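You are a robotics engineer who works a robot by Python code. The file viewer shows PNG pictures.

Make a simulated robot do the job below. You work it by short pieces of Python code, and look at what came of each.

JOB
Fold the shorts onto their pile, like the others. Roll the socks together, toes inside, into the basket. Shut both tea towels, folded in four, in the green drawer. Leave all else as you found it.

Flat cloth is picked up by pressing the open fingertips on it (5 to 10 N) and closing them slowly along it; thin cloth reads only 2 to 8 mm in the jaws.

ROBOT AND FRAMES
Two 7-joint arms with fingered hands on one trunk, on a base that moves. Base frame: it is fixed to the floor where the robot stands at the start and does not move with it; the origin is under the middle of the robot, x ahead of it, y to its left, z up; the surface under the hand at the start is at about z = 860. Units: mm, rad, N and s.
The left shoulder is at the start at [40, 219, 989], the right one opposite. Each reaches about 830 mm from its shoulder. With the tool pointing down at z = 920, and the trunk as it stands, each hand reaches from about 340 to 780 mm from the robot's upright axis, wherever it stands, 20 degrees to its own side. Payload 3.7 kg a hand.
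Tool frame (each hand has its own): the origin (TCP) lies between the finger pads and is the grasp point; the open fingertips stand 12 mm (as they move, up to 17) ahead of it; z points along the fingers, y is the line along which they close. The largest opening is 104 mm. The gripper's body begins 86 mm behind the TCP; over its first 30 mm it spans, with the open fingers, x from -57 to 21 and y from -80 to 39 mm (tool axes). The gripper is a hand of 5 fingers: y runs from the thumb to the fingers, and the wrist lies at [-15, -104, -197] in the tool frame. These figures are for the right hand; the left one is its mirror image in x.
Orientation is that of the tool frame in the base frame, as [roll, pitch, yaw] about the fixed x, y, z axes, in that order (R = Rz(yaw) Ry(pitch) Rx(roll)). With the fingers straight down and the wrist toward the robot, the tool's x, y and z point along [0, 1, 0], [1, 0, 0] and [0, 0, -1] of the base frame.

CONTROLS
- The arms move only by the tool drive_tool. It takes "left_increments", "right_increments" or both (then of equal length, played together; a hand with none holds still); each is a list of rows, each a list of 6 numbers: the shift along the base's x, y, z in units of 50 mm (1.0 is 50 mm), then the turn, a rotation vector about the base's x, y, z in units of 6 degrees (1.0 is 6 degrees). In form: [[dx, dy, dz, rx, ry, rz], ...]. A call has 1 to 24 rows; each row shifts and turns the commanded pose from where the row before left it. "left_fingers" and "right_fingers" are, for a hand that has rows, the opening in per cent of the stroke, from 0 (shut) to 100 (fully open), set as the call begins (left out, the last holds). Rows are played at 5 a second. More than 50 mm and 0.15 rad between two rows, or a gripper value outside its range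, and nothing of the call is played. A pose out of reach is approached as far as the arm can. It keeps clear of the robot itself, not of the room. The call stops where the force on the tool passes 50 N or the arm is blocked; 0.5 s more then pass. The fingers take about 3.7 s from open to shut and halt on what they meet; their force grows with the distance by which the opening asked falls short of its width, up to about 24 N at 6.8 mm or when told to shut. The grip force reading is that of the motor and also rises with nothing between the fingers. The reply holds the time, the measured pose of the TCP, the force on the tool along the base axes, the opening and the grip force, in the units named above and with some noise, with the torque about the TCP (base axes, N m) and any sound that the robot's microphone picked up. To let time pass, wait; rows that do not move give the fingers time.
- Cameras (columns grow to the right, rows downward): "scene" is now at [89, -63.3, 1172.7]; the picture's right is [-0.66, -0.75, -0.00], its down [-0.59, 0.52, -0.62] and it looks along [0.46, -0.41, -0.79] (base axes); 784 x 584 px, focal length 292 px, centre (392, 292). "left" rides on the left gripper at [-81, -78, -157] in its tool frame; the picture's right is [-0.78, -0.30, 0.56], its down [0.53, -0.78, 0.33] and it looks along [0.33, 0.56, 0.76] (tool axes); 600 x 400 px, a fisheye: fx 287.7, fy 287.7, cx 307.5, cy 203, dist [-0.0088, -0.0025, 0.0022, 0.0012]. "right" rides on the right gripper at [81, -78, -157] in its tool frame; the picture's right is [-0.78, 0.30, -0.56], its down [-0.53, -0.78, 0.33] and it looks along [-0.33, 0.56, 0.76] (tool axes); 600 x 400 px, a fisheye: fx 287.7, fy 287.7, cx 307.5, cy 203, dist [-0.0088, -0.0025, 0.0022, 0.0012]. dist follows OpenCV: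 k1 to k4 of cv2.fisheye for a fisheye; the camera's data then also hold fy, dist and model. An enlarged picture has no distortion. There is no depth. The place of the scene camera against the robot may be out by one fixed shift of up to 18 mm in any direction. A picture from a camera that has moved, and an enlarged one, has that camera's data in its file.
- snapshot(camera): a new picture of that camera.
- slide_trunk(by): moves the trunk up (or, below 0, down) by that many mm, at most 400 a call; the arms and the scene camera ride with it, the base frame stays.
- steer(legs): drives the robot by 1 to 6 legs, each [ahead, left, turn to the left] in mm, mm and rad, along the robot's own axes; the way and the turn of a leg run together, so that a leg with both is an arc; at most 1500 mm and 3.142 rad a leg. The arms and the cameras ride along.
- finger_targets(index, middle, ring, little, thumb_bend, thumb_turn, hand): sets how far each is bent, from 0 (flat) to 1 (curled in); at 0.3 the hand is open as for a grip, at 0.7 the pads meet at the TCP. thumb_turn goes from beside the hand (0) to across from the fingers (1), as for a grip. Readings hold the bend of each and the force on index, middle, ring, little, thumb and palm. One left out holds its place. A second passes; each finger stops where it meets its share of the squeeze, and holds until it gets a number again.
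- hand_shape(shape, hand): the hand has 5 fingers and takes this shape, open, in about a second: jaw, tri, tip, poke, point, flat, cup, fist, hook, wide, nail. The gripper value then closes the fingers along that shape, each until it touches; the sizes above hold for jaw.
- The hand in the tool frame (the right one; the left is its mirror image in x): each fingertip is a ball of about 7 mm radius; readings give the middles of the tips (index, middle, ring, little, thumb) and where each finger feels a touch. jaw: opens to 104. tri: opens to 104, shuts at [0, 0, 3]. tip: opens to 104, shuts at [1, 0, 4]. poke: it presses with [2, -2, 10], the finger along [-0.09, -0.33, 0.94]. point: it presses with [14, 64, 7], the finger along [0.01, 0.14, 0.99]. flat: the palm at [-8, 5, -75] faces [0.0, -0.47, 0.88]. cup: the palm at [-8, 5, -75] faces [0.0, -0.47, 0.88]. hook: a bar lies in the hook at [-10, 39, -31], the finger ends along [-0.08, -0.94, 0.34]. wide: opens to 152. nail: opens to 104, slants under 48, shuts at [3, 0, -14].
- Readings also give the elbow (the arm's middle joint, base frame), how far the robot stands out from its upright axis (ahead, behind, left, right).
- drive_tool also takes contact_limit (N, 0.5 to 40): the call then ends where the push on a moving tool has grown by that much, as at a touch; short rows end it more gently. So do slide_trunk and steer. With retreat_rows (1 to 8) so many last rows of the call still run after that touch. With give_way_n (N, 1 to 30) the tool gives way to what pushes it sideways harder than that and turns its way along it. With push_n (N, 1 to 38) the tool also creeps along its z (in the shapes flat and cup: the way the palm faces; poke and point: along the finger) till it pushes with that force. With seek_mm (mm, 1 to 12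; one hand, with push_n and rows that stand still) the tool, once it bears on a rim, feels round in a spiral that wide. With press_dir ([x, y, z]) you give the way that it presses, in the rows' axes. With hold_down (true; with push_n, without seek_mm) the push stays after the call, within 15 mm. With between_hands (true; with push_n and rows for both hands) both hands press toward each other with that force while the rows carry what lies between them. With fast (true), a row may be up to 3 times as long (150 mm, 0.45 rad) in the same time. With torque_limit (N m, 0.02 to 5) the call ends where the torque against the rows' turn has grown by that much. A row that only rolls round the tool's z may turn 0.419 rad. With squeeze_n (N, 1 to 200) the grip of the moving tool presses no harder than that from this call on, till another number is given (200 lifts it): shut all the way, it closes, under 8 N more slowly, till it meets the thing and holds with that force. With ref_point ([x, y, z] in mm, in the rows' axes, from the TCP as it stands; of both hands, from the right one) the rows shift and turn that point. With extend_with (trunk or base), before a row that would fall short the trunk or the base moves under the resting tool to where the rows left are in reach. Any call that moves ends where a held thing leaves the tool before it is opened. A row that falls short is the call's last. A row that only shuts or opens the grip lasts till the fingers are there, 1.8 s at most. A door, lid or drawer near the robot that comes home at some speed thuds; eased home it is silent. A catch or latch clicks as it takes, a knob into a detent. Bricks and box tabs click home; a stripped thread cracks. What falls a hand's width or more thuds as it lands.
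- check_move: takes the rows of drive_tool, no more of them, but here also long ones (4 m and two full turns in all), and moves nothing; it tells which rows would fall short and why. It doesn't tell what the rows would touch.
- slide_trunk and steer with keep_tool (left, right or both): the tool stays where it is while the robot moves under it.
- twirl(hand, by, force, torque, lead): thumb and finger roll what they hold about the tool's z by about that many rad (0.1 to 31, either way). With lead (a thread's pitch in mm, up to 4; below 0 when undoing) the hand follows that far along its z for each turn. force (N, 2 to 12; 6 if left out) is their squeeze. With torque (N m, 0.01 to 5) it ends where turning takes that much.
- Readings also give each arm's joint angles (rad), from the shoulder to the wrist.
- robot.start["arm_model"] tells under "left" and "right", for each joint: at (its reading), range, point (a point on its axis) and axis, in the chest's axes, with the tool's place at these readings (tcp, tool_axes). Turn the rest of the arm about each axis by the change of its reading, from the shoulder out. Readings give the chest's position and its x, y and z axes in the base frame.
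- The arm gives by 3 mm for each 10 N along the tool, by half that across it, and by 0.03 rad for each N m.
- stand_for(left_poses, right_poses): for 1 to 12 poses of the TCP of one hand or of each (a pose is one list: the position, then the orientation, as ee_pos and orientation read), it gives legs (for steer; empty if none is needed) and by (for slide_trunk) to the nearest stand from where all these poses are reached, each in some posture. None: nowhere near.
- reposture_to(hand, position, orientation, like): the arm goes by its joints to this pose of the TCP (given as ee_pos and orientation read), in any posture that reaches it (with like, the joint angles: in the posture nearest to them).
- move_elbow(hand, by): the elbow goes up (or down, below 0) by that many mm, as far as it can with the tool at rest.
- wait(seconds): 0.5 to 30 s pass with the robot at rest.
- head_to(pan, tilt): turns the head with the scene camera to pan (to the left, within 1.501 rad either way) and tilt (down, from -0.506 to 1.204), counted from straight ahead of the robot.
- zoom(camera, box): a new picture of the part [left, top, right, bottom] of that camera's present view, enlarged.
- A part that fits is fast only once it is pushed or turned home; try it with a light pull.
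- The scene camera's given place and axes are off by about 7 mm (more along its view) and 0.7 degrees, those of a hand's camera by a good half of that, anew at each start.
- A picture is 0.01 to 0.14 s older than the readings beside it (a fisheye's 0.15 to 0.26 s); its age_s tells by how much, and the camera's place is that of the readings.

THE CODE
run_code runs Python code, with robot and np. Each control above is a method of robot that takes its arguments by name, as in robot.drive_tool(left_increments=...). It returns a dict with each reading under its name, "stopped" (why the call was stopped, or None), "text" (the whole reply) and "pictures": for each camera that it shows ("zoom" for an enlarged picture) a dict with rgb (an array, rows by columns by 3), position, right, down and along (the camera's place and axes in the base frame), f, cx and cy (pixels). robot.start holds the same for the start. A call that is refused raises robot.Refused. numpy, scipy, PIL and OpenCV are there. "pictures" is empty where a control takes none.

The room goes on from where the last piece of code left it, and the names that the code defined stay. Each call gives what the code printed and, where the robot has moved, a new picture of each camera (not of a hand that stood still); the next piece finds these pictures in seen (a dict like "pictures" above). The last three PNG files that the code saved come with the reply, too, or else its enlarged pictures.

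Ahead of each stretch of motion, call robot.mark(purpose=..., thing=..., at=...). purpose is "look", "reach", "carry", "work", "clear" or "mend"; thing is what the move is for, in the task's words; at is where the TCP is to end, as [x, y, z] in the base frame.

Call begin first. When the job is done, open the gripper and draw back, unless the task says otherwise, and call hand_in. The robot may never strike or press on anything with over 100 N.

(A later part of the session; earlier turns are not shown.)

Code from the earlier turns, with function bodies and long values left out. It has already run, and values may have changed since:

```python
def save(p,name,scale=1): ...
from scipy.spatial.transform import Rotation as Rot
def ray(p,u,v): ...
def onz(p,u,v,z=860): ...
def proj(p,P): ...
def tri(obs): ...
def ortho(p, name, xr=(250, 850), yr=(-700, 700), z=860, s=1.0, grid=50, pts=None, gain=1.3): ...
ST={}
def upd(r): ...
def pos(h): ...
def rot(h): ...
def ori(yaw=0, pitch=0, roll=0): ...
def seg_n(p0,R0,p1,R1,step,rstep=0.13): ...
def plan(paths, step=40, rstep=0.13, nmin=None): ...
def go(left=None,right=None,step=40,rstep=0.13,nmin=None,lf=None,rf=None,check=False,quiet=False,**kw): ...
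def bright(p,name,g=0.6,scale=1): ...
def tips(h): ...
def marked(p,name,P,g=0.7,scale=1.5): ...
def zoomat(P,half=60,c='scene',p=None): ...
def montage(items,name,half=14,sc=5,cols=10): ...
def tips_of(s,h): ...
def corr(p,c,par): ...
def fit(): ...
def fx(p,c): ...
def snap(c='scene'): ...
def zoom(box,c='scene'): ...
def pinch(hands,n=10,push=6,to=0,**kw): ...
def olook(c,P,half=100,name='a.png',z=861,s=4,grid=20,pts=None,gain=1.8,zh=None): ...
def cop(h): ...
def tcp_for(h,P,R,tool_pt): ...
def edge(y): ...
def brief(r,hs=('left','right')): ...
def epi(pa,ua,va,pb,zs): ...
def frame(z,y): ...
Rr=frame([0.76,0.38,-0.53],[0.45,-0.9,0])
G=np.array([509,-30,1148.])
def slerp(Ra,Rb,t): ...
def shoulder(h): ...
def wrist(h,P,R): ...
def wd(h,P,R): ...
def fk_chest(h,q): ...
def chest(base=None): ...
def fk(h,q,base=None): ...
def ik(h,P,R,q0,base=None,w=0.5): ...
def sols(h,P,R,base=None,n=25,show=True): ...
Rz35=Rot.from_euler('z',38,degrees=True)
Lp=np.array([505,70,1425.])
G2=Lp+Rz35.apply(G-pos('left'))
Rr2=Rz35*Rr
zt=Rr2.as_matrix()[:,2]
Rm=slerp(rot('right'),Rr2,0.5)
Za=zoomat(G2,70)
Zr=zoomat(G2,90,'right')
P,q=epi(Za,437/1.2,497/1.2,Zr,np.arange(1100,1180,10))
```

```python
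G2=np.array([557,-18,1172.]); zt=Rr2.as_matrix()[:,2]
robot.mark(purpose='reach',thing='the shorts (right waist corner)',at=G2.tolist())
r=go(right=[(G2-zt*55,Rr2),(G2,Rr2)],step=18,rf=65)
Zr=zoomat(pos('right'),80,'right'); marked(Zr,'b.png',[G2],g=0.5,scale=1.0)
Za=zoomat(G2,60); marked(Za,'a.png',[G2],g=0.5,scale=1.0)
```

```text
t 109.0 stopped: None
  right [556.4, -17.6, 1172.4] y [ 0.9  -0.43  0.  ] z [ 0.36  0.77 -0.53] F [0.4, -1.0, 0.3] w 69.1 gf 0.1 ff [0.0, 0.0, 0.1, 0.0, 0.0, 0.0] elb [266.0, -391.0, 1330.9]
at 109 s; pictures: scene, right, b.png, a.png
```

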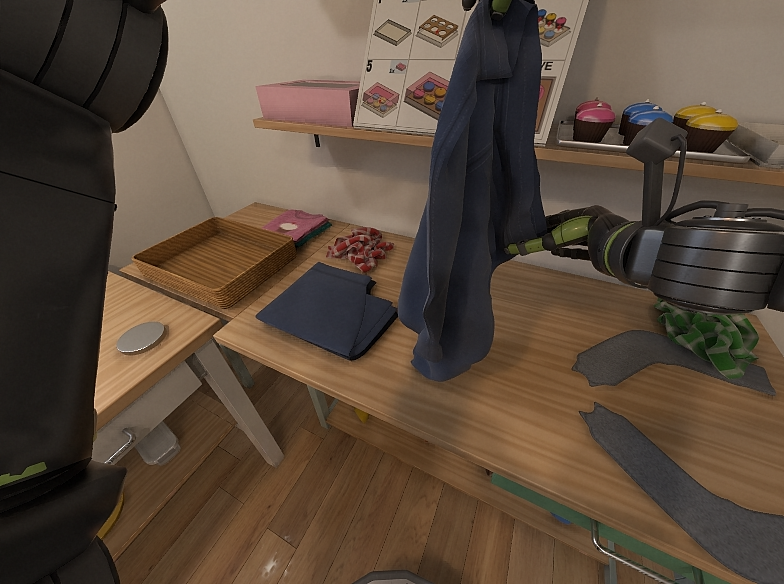

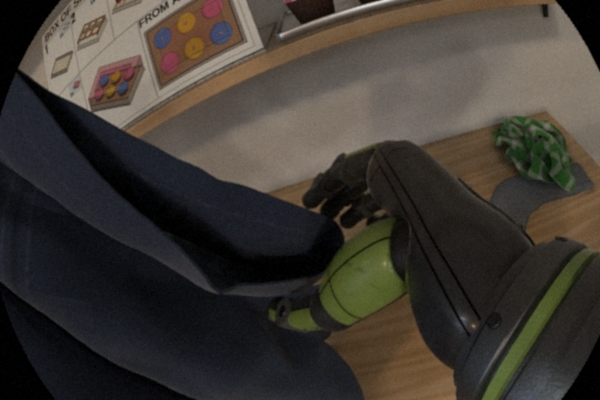

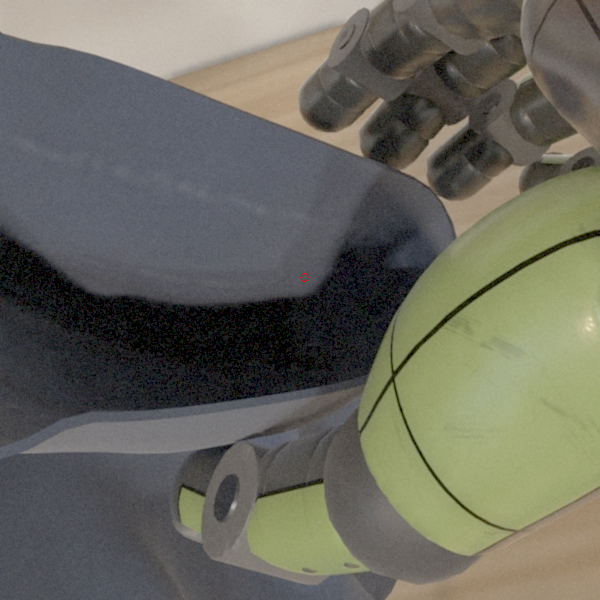

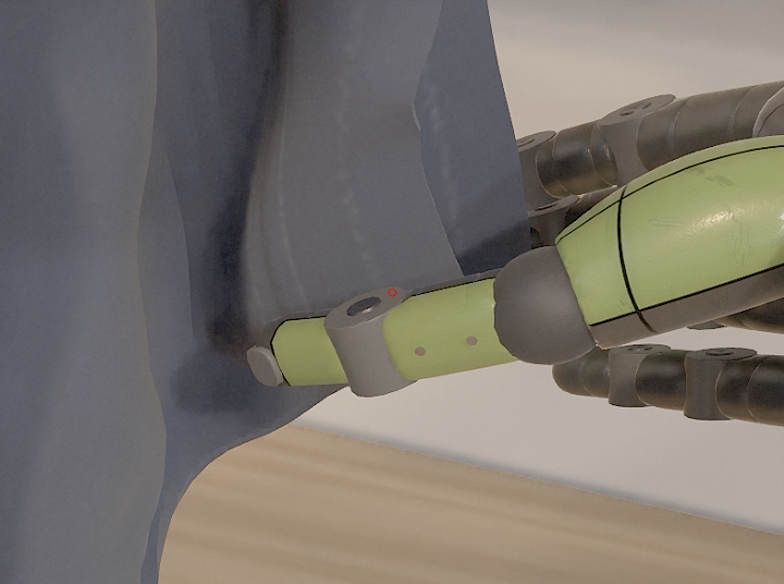

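```python
r=pinch(['right'],n=13,push=None)
print(ST['right_fingertips'],ST['right_bend'])
Zr=zoomat(pos('right'),80,'right'); bright(Zr,'b.png',g=0.5)
```

```text
t 115.1 stopped: None
  right [557.0, -17.8, 1171.9] y [ 0.9  -0.43  0.  ] z [ 0.36  0.77 -0.53] F [0.1, -0.7, 0.6] w 0.0 gf 24.4 ff [0.1, 0.0, 0.0, 0.1, 0.1, 0.0] elb [266.0, -391.0, 1330.9]
  >> left_mean force: [0.76, -0.3, -2.54]
  >> right_mean force: [0.01, -0.83, 0.39]
[[7.2, 3.8, 6.0], [-9.9, 2.8, 5.3], [-27.0, 0.9, 1.3], [-42.7, 1.0, -11.8], [0.3, -6.4, 2.1]] [0.69, 0.71, 0.72, 0.72, 0.7, 1.0]
at 115 s; pictures: scene, right, b.png
```

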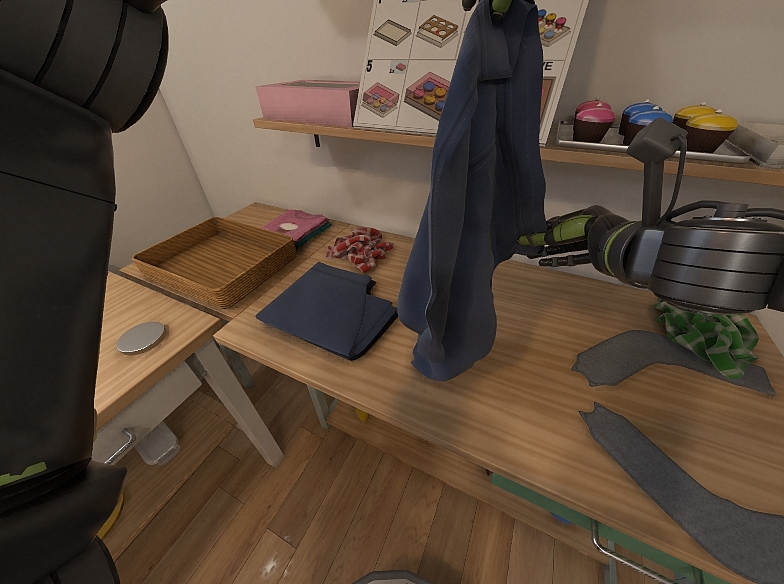

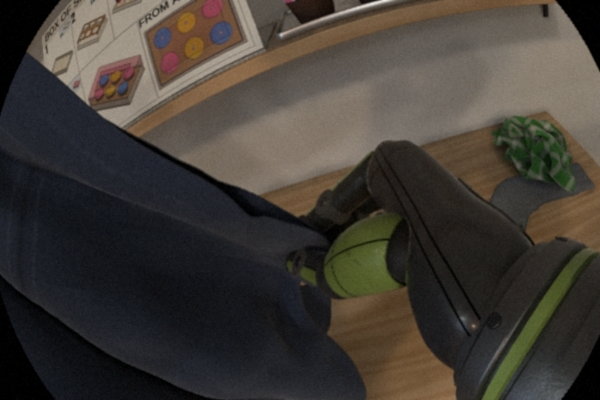

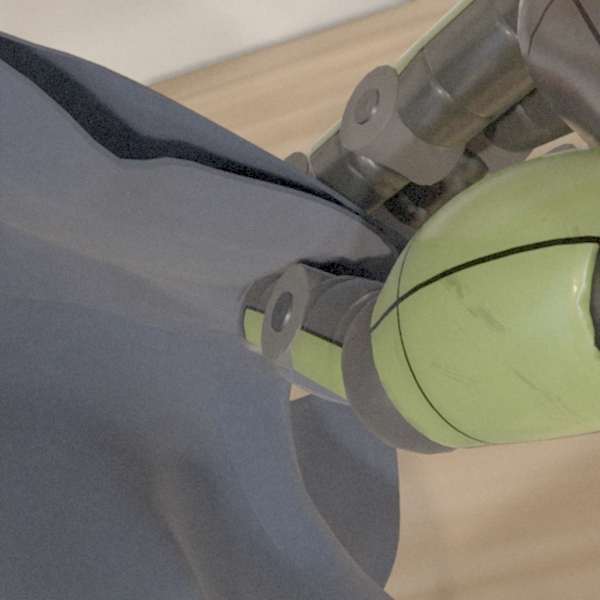

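```python
Rh=ori(0,25)
L_=[([505,85,1415],ori(8,25)),([510,100,1400],Rh)]
R_=[([540,-115,1250],slerp(Rr2,Rh,0.5)),([510,-165,1400],Rh)]
print([np.linalg.norm(np.array(a[0])-b[0]).round() for a,b in zip(L_,R_)])
c=go(left=L_,right=R_,check=True)
if 'every row is in reach' in c['text']:
    robot.mark(purpose='work',thing='the shorts (spread the waistband)',at=[510,-165,1400])
    r=go(left=L_,right=R_,step=25,rstep=0.1); print(ST['right_joint angles'])
```

```text
[np.float64(262.0), np.float64(265.0)]
n 10 every row is in reach
left fingertips at the last pose, as now bent (base frame): [[526.0, 93.0, 1403.0], [524.0, 110.0, 1404.0], [519.0, 127.0, 1405.0], [515.0, 142.0, 1416.0], [510.0, 100.0, 1399.0]]
right fingertips at the last pose, as now bent (base frame): [[515.0, -158.0, 1398.0], [514.0, -175.0, 1397.0], [510.0, -192.0, 1399.0], [505.0, -208.0, 1412.0], [505.0, -165.0, 1395.0]]
t 118.2 stopped: None
  left [509.3, 100.2, 1400.3] y [ 0.91 -0.    0.42] z [ 0.42  0.   -0.91] F [0.4, -2.0, -0.7] w 6.2 gf 24.3 ff [0.0, 0.0, 0.0, 0.0, 0.0, 0.0] elb [261.1, 349.1, 1375.1]
  right [510.1, -162.8, 1399.8] y [ 0.91 -0.    0.42] z [ 0.42 -0.   -0.91] F [0.2, 1.5, -1.3] w 0.0 gf 24.5 ff [0.1, 0.1, 0.0, 0.1, 0.1, 0.1] elb [146.1, -384.1, 1436.7]
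[-0.367, 2.539, 1.089, 1.593, 1.67, -1.159, 0.948]
at 118 s; pictures: scene, right, left
```

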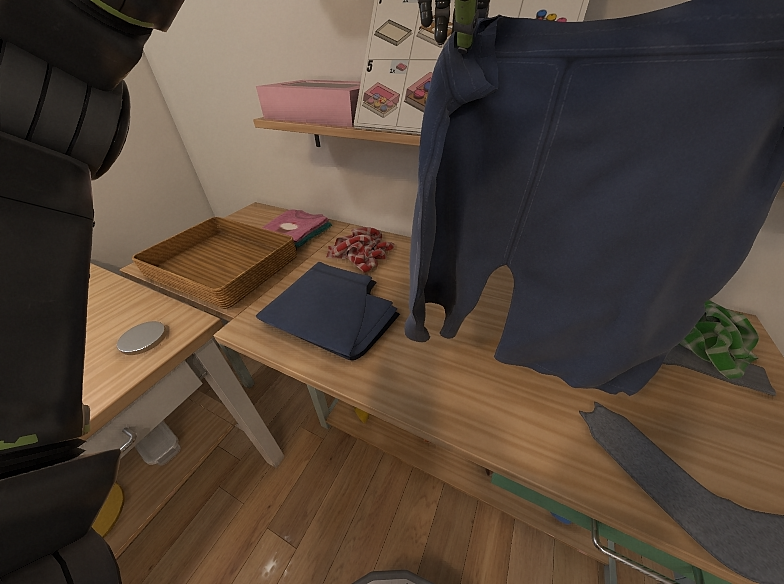

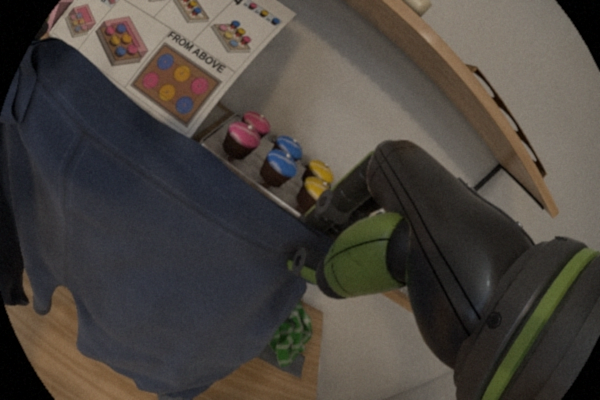

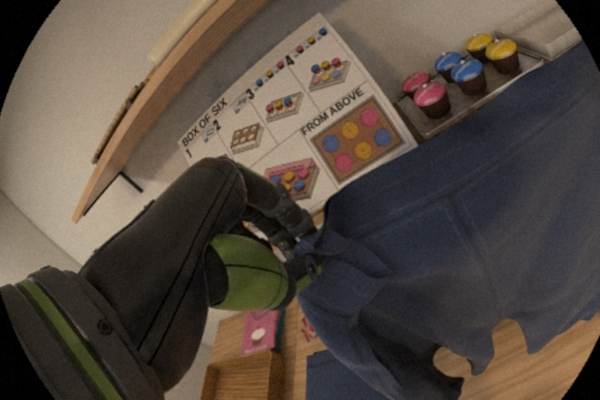

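```python
Rl2=frame([0.36,-0.77,-0.53],[0.9,0.43,0]); zl=Rl2.as_matrix()[:,2]
Rr3=ori(-18,25)
L_=[([535,95,1310],slerp(rot('left'),Rl2,0.5)),([545,40,1230],Rl2)]
R_=[([507,-116,1430],ori(-9,25)),([500,-70,1455],Rr3)]
print([np.linalg.norm(np.array(a[0])-b[0]).round() for a,b in zip(L_,R_)])
c=go(left=L_+[(np.array([545,40,1230])-zl*70+[0,0,-60],Rl2)],right=R_+[R_[-1]],check=True)
if 'every row is in reach' in c['text']:
    robot.mark(purpose='mend',thing='the shorts (regrip at the true left corner)',at=[545,40,1230])
    r=go(left=L_,right=R_,step=25,rstep=0.1); print(ST['right_joint angles'],ST['left_joint angles'])
```

```text
[np.float64(244.0), np.float64(254.0)]
n 12 right hand would fall short: row 3, 4, 5, 6, 7, 8, 9, 10 (row 3: joint 2 at its end (1 is at the shoulder); short by 11.0 mm and 0.035 rad; another posture of the arm reaches the last pose; with extend_with the robot looks for a place from which the rows are in reach)
left fingertips at the last pose, as now bent (base frame): [[537.0, 94.0, 1210.0], [532.0, 102.0, 1196.0], [522.0, 110.0, 1183.0], [516.0, 128.0, 1177.0], [520.0, 92.0, 1206.0]]
right fingertips at the last pose, as now bent (base frame): [[507.0, -67.0, 1452.0], [501.0, -83.0, 1452.0], [491.0, -98.0, 1454.0], [483.0, -112.0, 1466.0], [495.0, -70.0, 1449.0]]
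at 122 s; pictures: scene
```

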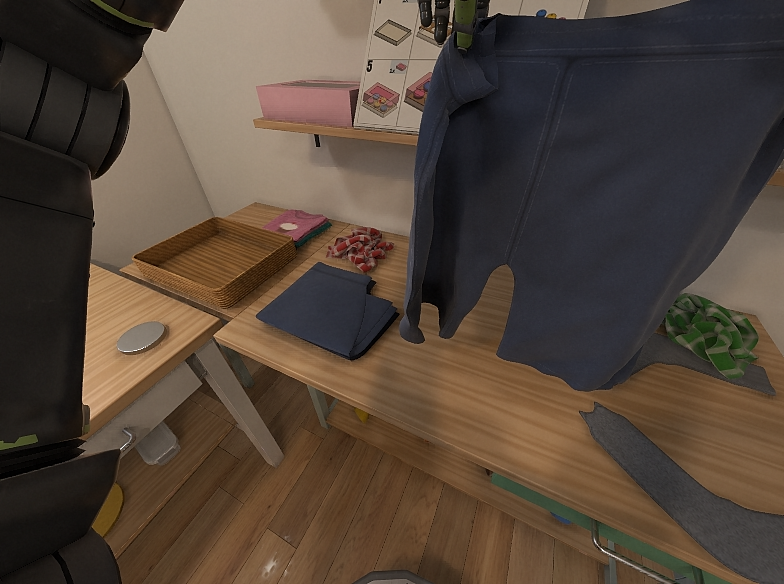

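```python
def hs(az,dn=32,h='left'):
    a=np.radians(az);d=np.radians(dn); z=[np.cos(a)*np.cos(d),np.sin(a)*np.cos(d),-np.sin(d)]
    y=[-np.sin(a),np.cos(a),0] if h=='left' else [np.sin(a),-np.cos(a),0]
    return frame(z,y)
for az in (-45,-60,-75):
    print(az); q,e=ik('left',np.array([530,-50,1085.]),hs(az),np.array([1.2,0.45,-0.8,1.9,0.6,-1.3,1.9])); print(q.round(2),round(e,1))
Rl2=hs(-58)
L_=[([520,70,1300],slerp(rot('left'),Rl2,0.5)),([530,-5,1210],Rl2)]
print([np.linalg.norm(np.array(a[0])-pos('right')).round() for a in L_])
c=go(left=L_+[([480,60,1190],Rl2),([490,15,1140],Rl2),([530,-50,1085],Rl2)],check=True)
```

```text
-45
[ 1.07  0.18 -1.11  1.99  0.04 -1.76  2.31] 0.0
-60
[ 1.02  0.31 -1.01  2.04  0.23 -1.47  2.13] 0.0
-75
[ 1.01  0.42 -0.94  1.99  0.5  -1.18  1.89] 0.0
[np.float64(253.0), np.float64(248.0)]
n 18 every row is in reach
left fingertips at the last pose, as now bent (base frame): [[547.0, -48.0, 1088.0], [541.0, -40.0, 1074.0], [530.0, -33.0, 1061.0], [522.0, -17.0, 1055.0], [530.0, -52.0, 1084.0]]
at 123 s; pictures: scene
```

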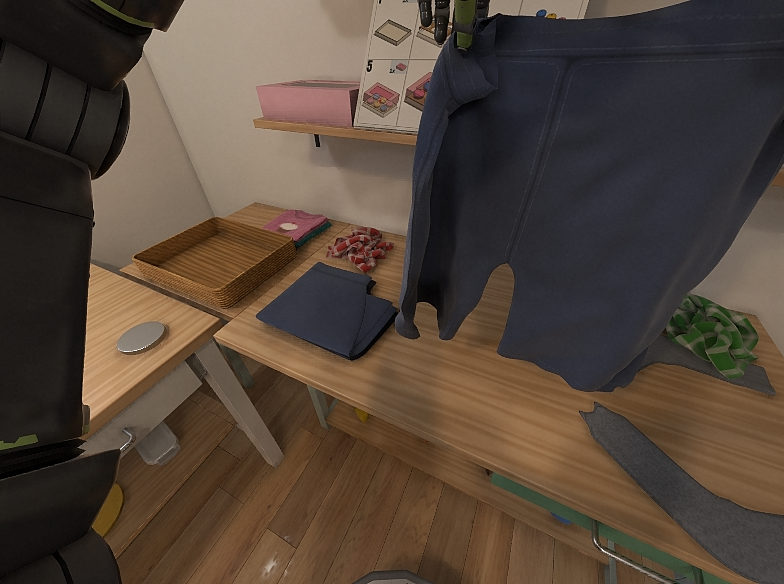

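```python
robot.mark(purpose='mend',thing='the shorts (regrip at the true left corner)',at=[490,60,1190])
r=go(left=L_,step=25,rstep=0.11,quiet=True)
r=go(left=[([530,-5,1210],Rl2),([490,60,1200],Rl2)],step=20,nmin=[5,4],lf=75)
r=upd(robot.head_to(pan=-0.12,tilt=0.7))
r=upd(robot.wait(seconds=1.0)); brief(r)
```

```text
t 129.1 stopped: None
  left [489.2, 59.8, 1200.2] y [0.85 0.53 0.  ] z [ 0.45 -0.72 -0.53] F [-0.3, 0.4, 1.5] w 79.9 gf 0.2 ff [0.1, 0.0, 0.0, 0.0, 0.1, 0.0] elb [273.2, 432.9, 1213.1]
t 131.5 stopped: None
  left [489.4, 59.6, 1199.9] y [0.85 0.53 0.  ] z [ 0.45 -0.72 -0.53] F [-0.3, 0.4, 1.4] w 79.9 gf 0.1 ff [0.0, 0.0, 0.0, 0.0, 0.0, 0.0] elb [274.0, 433.0, 1213.1]
  right [510.3, -164.1, 1399.6] y [ 0.91 -0.    0.42] z [ 0.42  0.   -0.91] F [0.2, -0.5, -2.3] w 0.0 gf 24.2 ff [0.1, 0.0, 0.1, 0.1, 0.0, 0.0] elb [145.0, -385.1, 1436.1]
  >> left_mean force: [-0.24, 0.33, 1.52]
  >> right_mean force: [0.32, -0.52, -2.3]
at 132 s; pictures: scene, left
```

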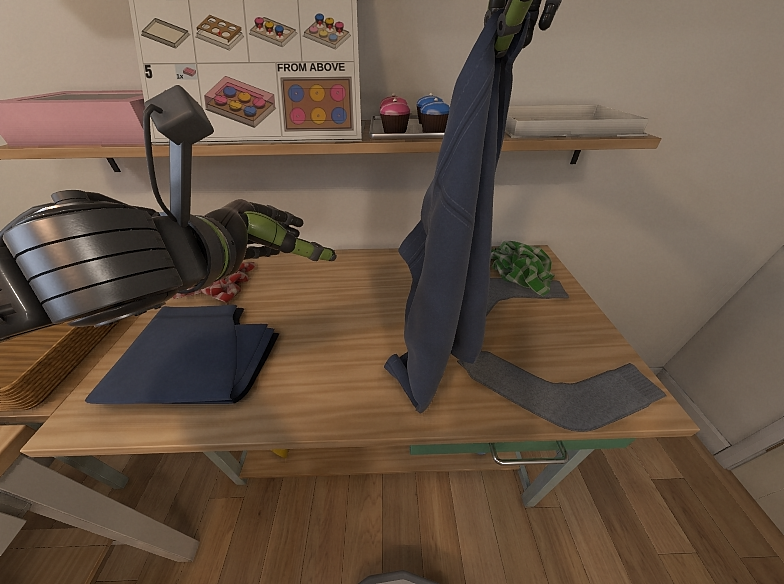

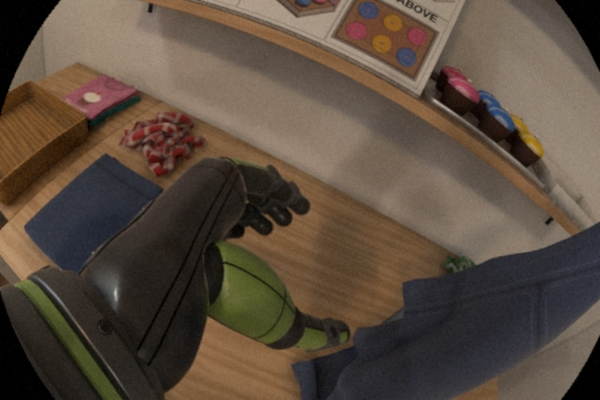

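```python
Za=zoom([340,190,480,294]); Zb=zoom([340,220,500,380],'left'); Zr=snap('right')
bright(Za,'a.png',g=0.5,scale=1.2);bright(Zb,'b.png',g=0.5,scale=1.3);bright(Zr,'c.png',g=0.5,scale=1.5)
```

```text
at 134 s; pictures: a.png, b.png, c.png
```

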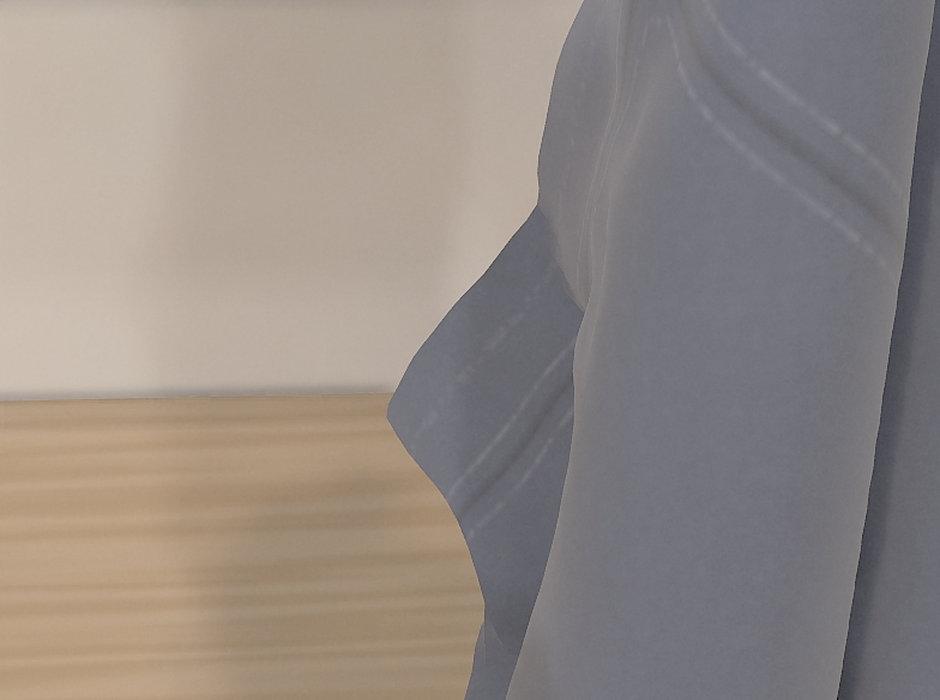

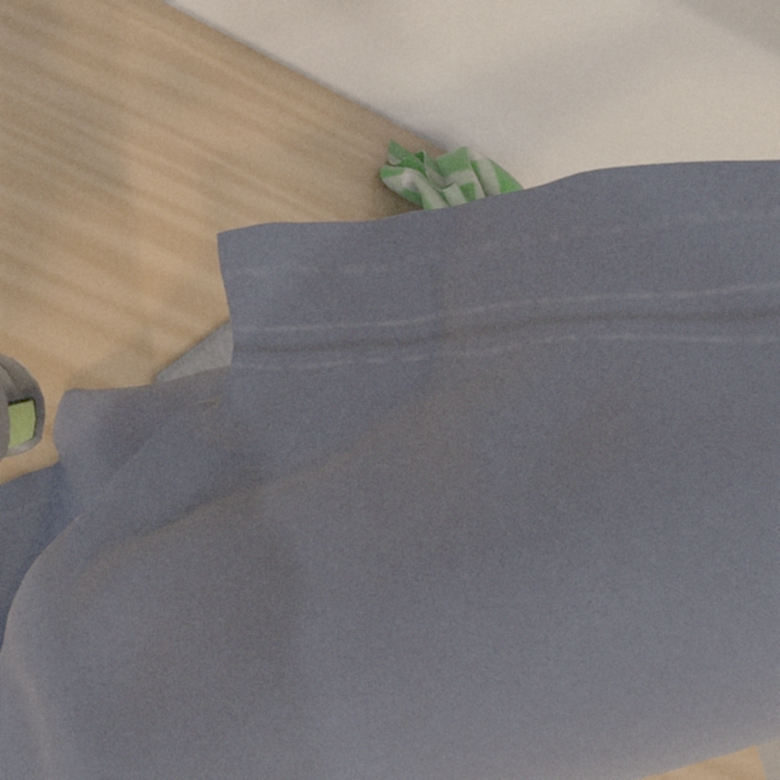

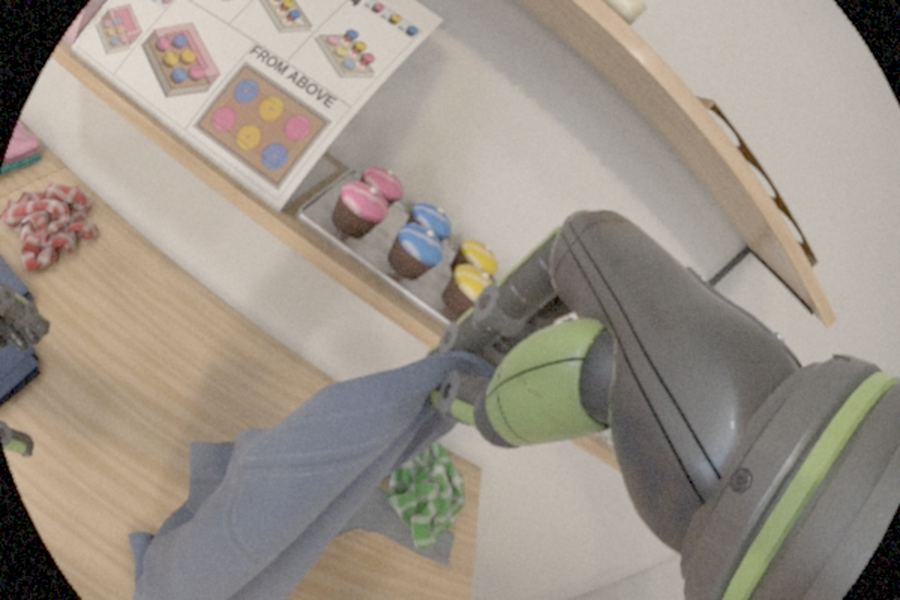

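```python
print('corner',tri([(Za,387/1.2,415/1.2),(Zb,218/1.3,234/1.3),(Zr,192/1.5,442/1.5)]))
print('seam@band',tri([(Za,457/1.2,517/1.2),(Zb,233/1.3,348/1.3),(Zr,189/1.5,478/1.5)]))
P,q=epi(Za,538/1.2,207/1.2,Zb,np.arange(1100,1220,10)); print(np.c_[P.round(),(q*1.3).round()])
P,q=epi(Za,415/1.2,355/1.2,Zb,np.arange(1080,1160,10)); print(np.c_[P.round(),(q*1.3).round()])
```

```text
corner (array([ 567.1,  -71.6, 1118.4]), array([1.3, 1.5, 1.2]))
seam@band (array([ 536.9,  -84.4, 1106.1]), array([0.5, 1.7, 1.2]))
[[ 715. -140. 1100.  313.   27.]
 [ 695. -136. 1110.  324.   42.]
 [ 676. -132. 1120.  336.   58.]
 [ 656. -127. 1130.  350.   76.]
 [ 637. -123. 1140.  365.   96.]
 [ 617. -119. 1150.  383.  118.]
 [ 598. -114. 1160.  403.  144.]
 [ 578. -110. 1170.  426.  174.]
 [ 559. -106. 1180.  453.  208.]
 [ 539. -101. 1190.  484.  249.]
 [ 519.  -97. 1200.  521.  297.]
 [ 500.  -93. 1210.  567.  356.]]
[[ 661.  -92. 1080.  200.   97.]
 [ 645.  -90. 1090.  210.  113.]
 [ 628.  -87. 1100.  220.  130.]
 [ 611.  -84. 1110.  232.  149.]
 [ 595.  -82. 1120.  244.  171.]
 [ 578.  -79. 1130.  259.  195.]
 [ 562.  -77. 1140.  275.  222.]
 [ 545.  -74. 1150.  294.  253.]]
at 134 s; pictures: none, as the robot has not moved
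```

```python
Rl2=hs(-100,22)
L_=[([495,100,1200],Rl2)]
R_=[([520,-115,1440],ori(58,30))]
c=go(left=L_+[([478,-25,1160],Rl2)],right=R_*2,check=True)
if 'every row is in reach' in c['text']:
    robot.mark(purpose='mend',thing='the shorts (regrip at the true left corner)',at=[495,100,1200])
    r=go(left=L_,right=R_,step=25,rstep=0.09); print(ST['right_joint angles'],ST['left_joint angles'])
    r=upd(robot.wait(seconds=2))
    Za=zoomat([480,-20,1160],80); Zb=zoomat([480,-20,1160],100,'left')
    bright(Za,'a.png',g=0.5,scale=1.2);bright(Zb,'b.png',g=0.5,scale=1.3)
```

```text
n 12 every row is in reach
left fingertips at the last pose, as now bent (base frame): [[523.0, -39.0, 1164.0], [524.0, -33.0, 1148.0], [525.0, -23.0, 1134.0], [531.0, -4.0, 1125.0], [432.0, -20.0, 1159.0]]
right fingertips at the last pose, as now bent (base frame): [[517.0, -107.0, 1439.0], [531.0, -117.0, 1438.0], [542.0, -131.0, 1440.0], [553.0, -143.0, 1452.0], [517.0, -120.0, 1435.0]]
t 136.9 stopped: None
  left [496.0, 100.9, 1199.8] y [ 0.99 -0.17 -0.  ] z [-0.16 -0.91 -0.37] F [-1.2, 1.0, 1.4] w 79.9 gf 0.0 ff [0.0, 0.0, 0.0, 0.0, 0.0, 0.1] elb [212.9, 485.0, 1163.1]
  right [520.2, -115.1, 1441.0] y [0.46 0.74 0.5 ] z [ 0.26  0.42 -0.87] F [0.3, -0.5, -2.3] w 0.0 gf 23.9 ff [0.0, 0.0, 0.0, 0.0, 0.0, 0.0] elb [235.0, -392.1, 1369.1]
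[-0.822, 2.506, 1.606, 1.079, 2.368, -1.164, -0.353] [1.375, 1.045, -1.07, 1.854, 1.988, -0.702, 0.92]
at 139 s; pictures: scene, right, left, a.png, b.png
```

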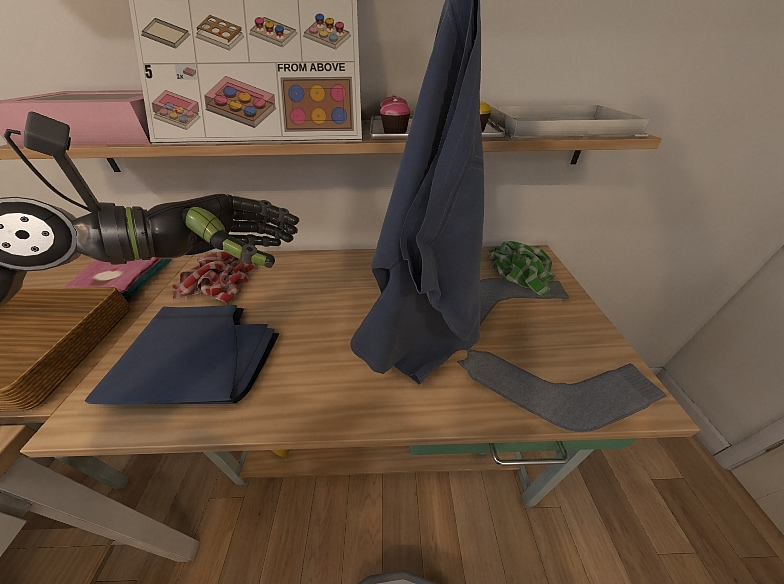

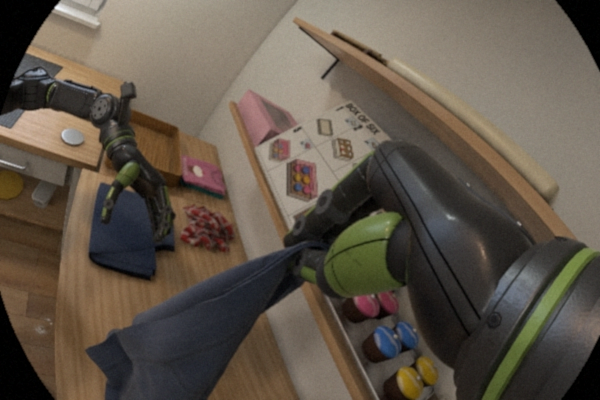

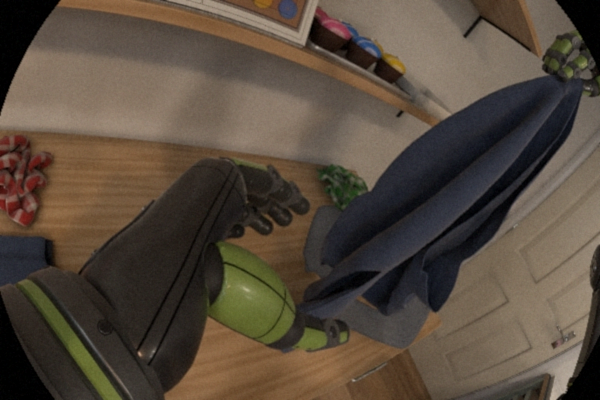

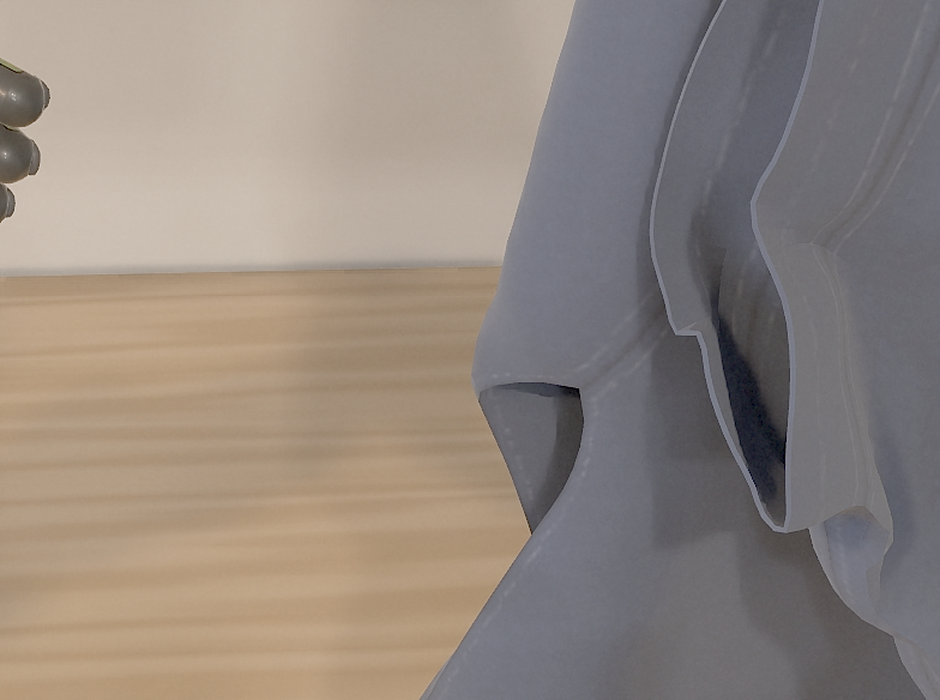

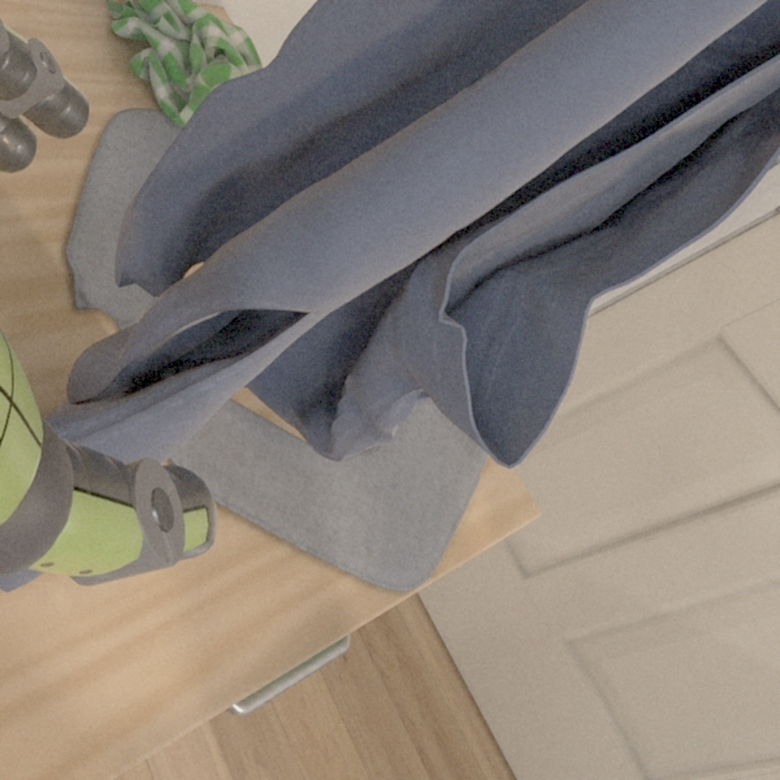

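```python
print('corner',tri([(Za,783/1.2,530/1.2),(Zb,510/1.3,467/1.3)]))
print('kinkL',tri([(Za,677/1.2,333/1.2),(Zb,441/1.3,318/1.3)]))
print('kinkR',tri([(Za,754/1.2,203/1.2),(Zb,590/1.3,298/1.3)]))
Za=zoomat([430,-70,1170],70); Zb=zoomat([430,-70,1170],70,'left'); Zr=snap('right')
bright(Za,'a.png',g=0.5,scale=1.2);bright(Zb,'b.png',g=0.5,scale=1.3)
```

```text
corner (array([ 410.8,  -82.8, 1154.1]), array([0.4, 0.4]))
kinkL (array([ 462.2,  -67.5, 1172.9]), array([0.2, 0.2]))
kinkR (array([ 445.2,  -80. , 1215.2]), array([0.3, 0.3]))
at 140 s; pictures: a.png, b.png
```

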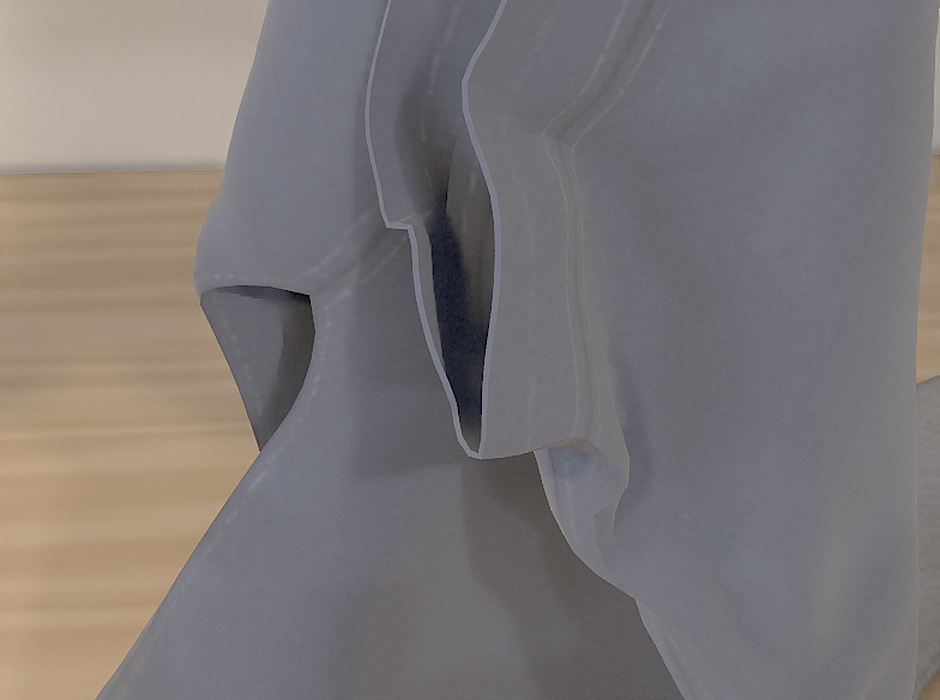

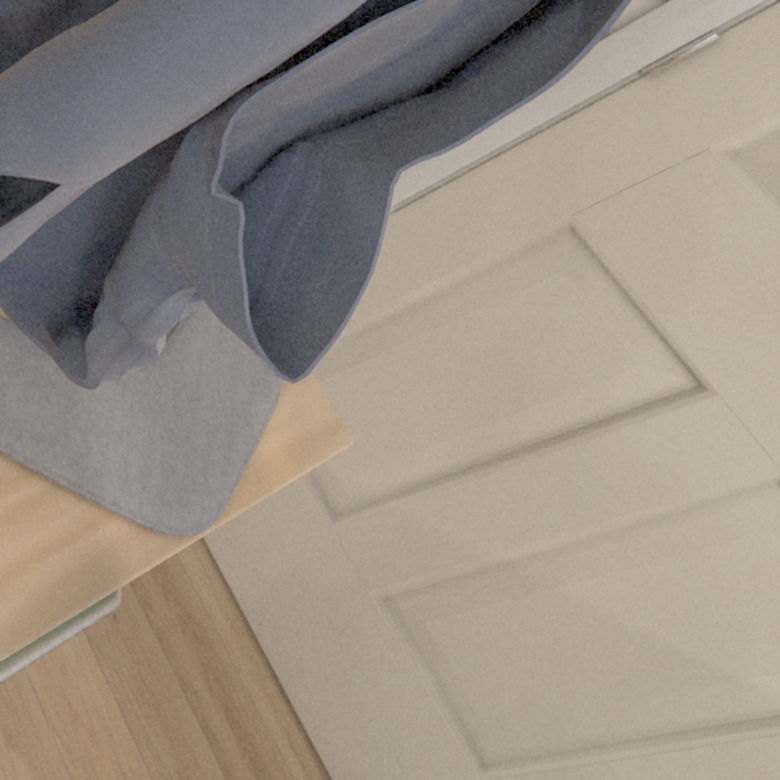

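```python
print('corner',tri([(Za,478/1.2,458/1.2),(Zb,293/1.3,381/1.3)]))
print('seam',tri([(Za,585/1.2,440/1.2),(Zb,203/1.3,298/1.3)]))
Rl2=hs(-68,30); zl=Rl2.as_matrix()[:,2]
L_=[([455,60,1215],Rl2)]
R_=[([540,-140,1440],ori(18,30))]
c=go(left=L_+[([495,-60,1160],Rl2)],right=R_*2,check=True)
if 'every row is in reach' in c['text']:
    robot.mark(purpose='reach',thing='the shorts (true left waist corner)',at=[495,-60,1160])
    r=go(left=L_,right=R_,step=25,rstep=0.07); print(ST['right_joint angles'],ST['left_joint angles'])
    r=upd(robot.wait(seconds=2))
    Za=zoomat([490,-50,1160],75); Zb=zoomat([490,-50,1160],85,'left')
    bright(Za,'a.png',g=0.5,scale=1.2);bright(Zb,'b.png',g=0.5,scale=1.3)
```

```text
corner (array([ 415.1,  -69.5, 1155.9]), array([0.2, 0.2]))
seam (array([ 445.3,  -97.9, 1129.9]), array([1.8, 1.8]))
n 10 every row is in reach
left fingertips at the last pose, as now bent (base frame): [[540.0, -49.0, 1163.0], [537.0, -41.0, 1148.0], [532.0, -30.0, 1136.0], [526.0, -10.0, 1130.0], [452.0, -80.0, 1158.0]]
right fingertips at the last pose, as now bent (base frame): [[543.0, -132.0, 1437.0], [548.0, -148.0, 1437.0], [548.0, -166.0, 1438.0], [548.0, -183.0, 1451.0], [535.0, -142.0, 1434.0]]
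t 142.6 stopped: None
  left [455.2, 59.6, 1215.3] y [0.93 0.37 0.  ] z [ 0.32 -0.81 -0.5 ] F [-0.3, 0.5, 1.7] w 79.9 gf 0.1 ff [0.0, 0.1, 0.0, 0.0, 0.0, 0.0] elb [238.9, 464.1, 1222.0]
  right [539.2, -141.3, 1439.6] y [0.82 0.27 0.5 ] z [ 0.47  0.15 -0.87] F [0.3, -0.4, -2.2] w 0.0 gf 24.0 ff [0.0, 0.0, 0.1, 0.1, 0.1, 0.2] elb [170.1, -389.0, 1421.1]
[-0.478, 2.52, 1.192, 1.398, 1.843, -0.963, 0.531] [1.717, 0.941, -1.248, 2.337, 0.963, -1.164, 2.309]
at 145 s; pictures: scene, right, left, a.png, b.png
```

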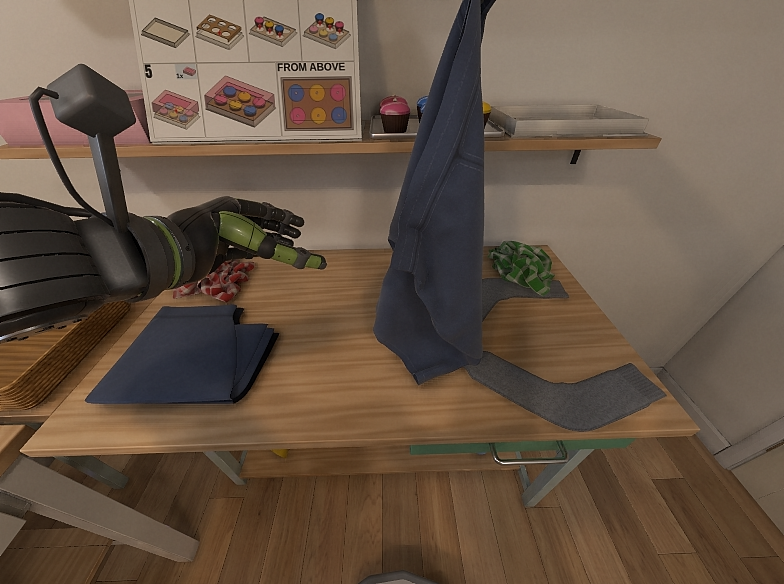

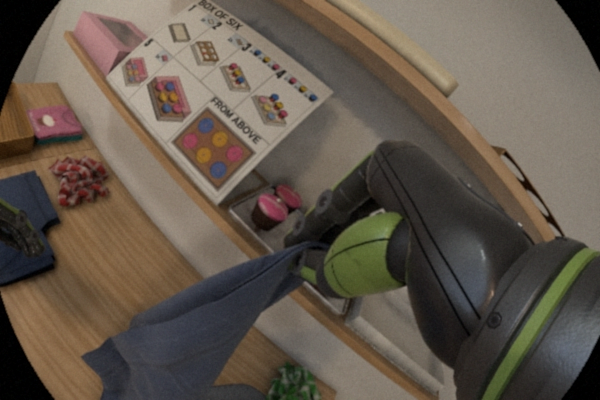

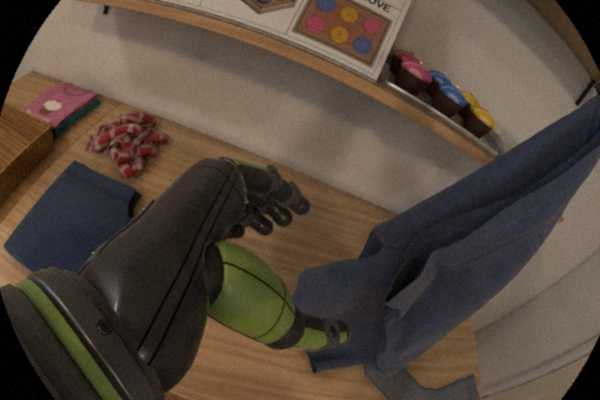

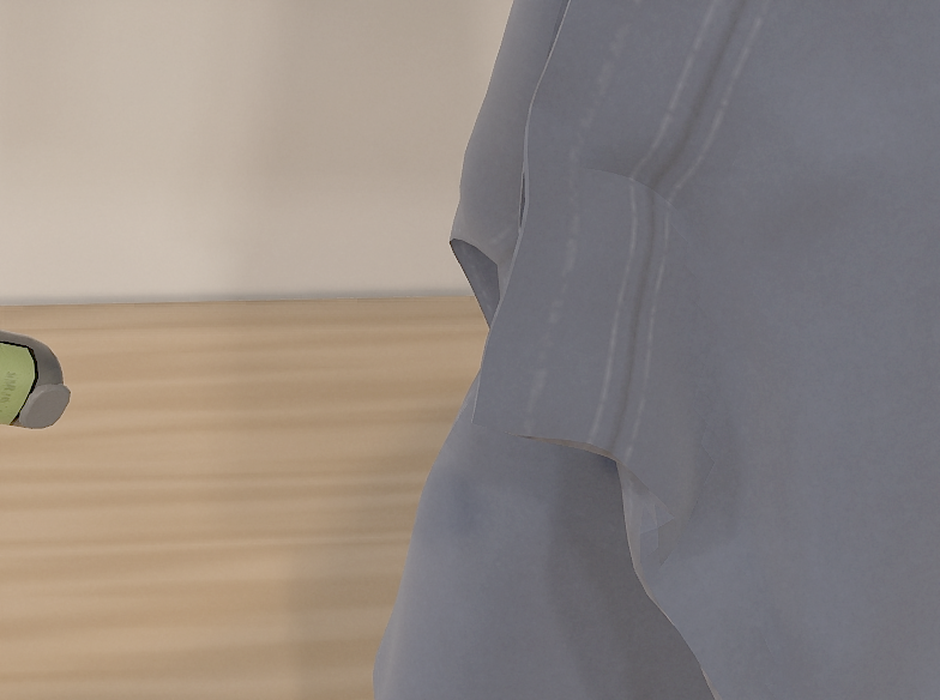

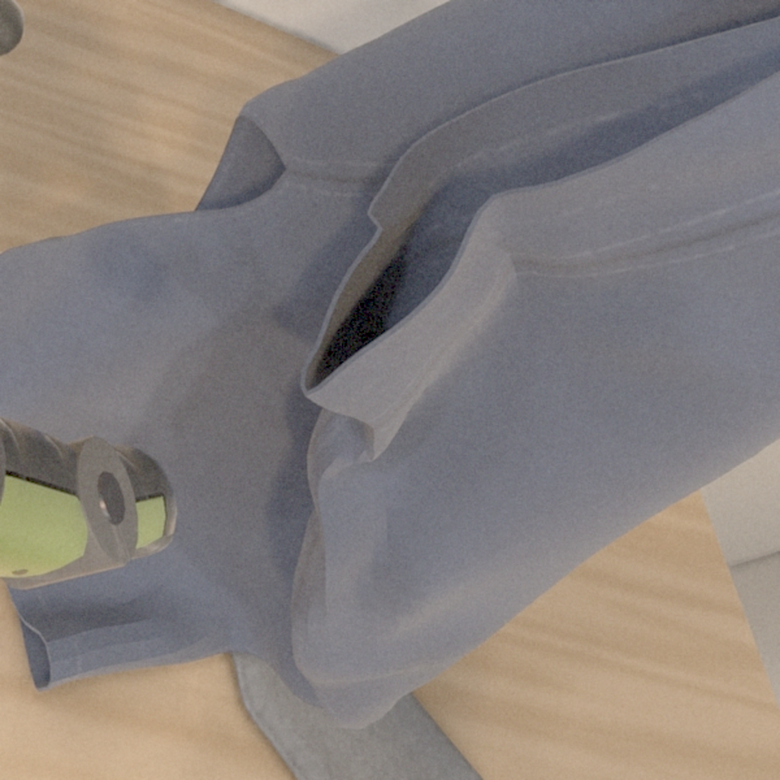

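```python
print('corner',tri([(Za,473/1.2,421/1.2),(Zb,306/1.3,393/1.3)]))
print('seam',tri([(Za,612/1.2,456/1.2),(Zb,368/1.3,428/1.3)]))
print('kinkR',tri([(Za,527/1.2,135/1.2),(Zb,492/1.3,196/1.3)]))
r=upd(robot.wait(seconds=2))
Za=zoomat([490,-50,1160],75); Zb=zoomat([490,-50,1160],85,'left')
bright(Za,'a.png',g=0.5,scale=1.2);bright(Zb,'b.png',g=0.5,scale=1.3)
```

```text
corner (array([ 470.2,  -48. , 1153.8]), array([0.3, 0.3]))
seam (array([ 473.5,  -80.9, 1137.9]), array([0.6, 0.6]))
kinkR (array([ 499.6,  -65.2, 1211.7]), array([2.9, 2.9]))
at 150 s; pictures: scene, a.png, b.png
```

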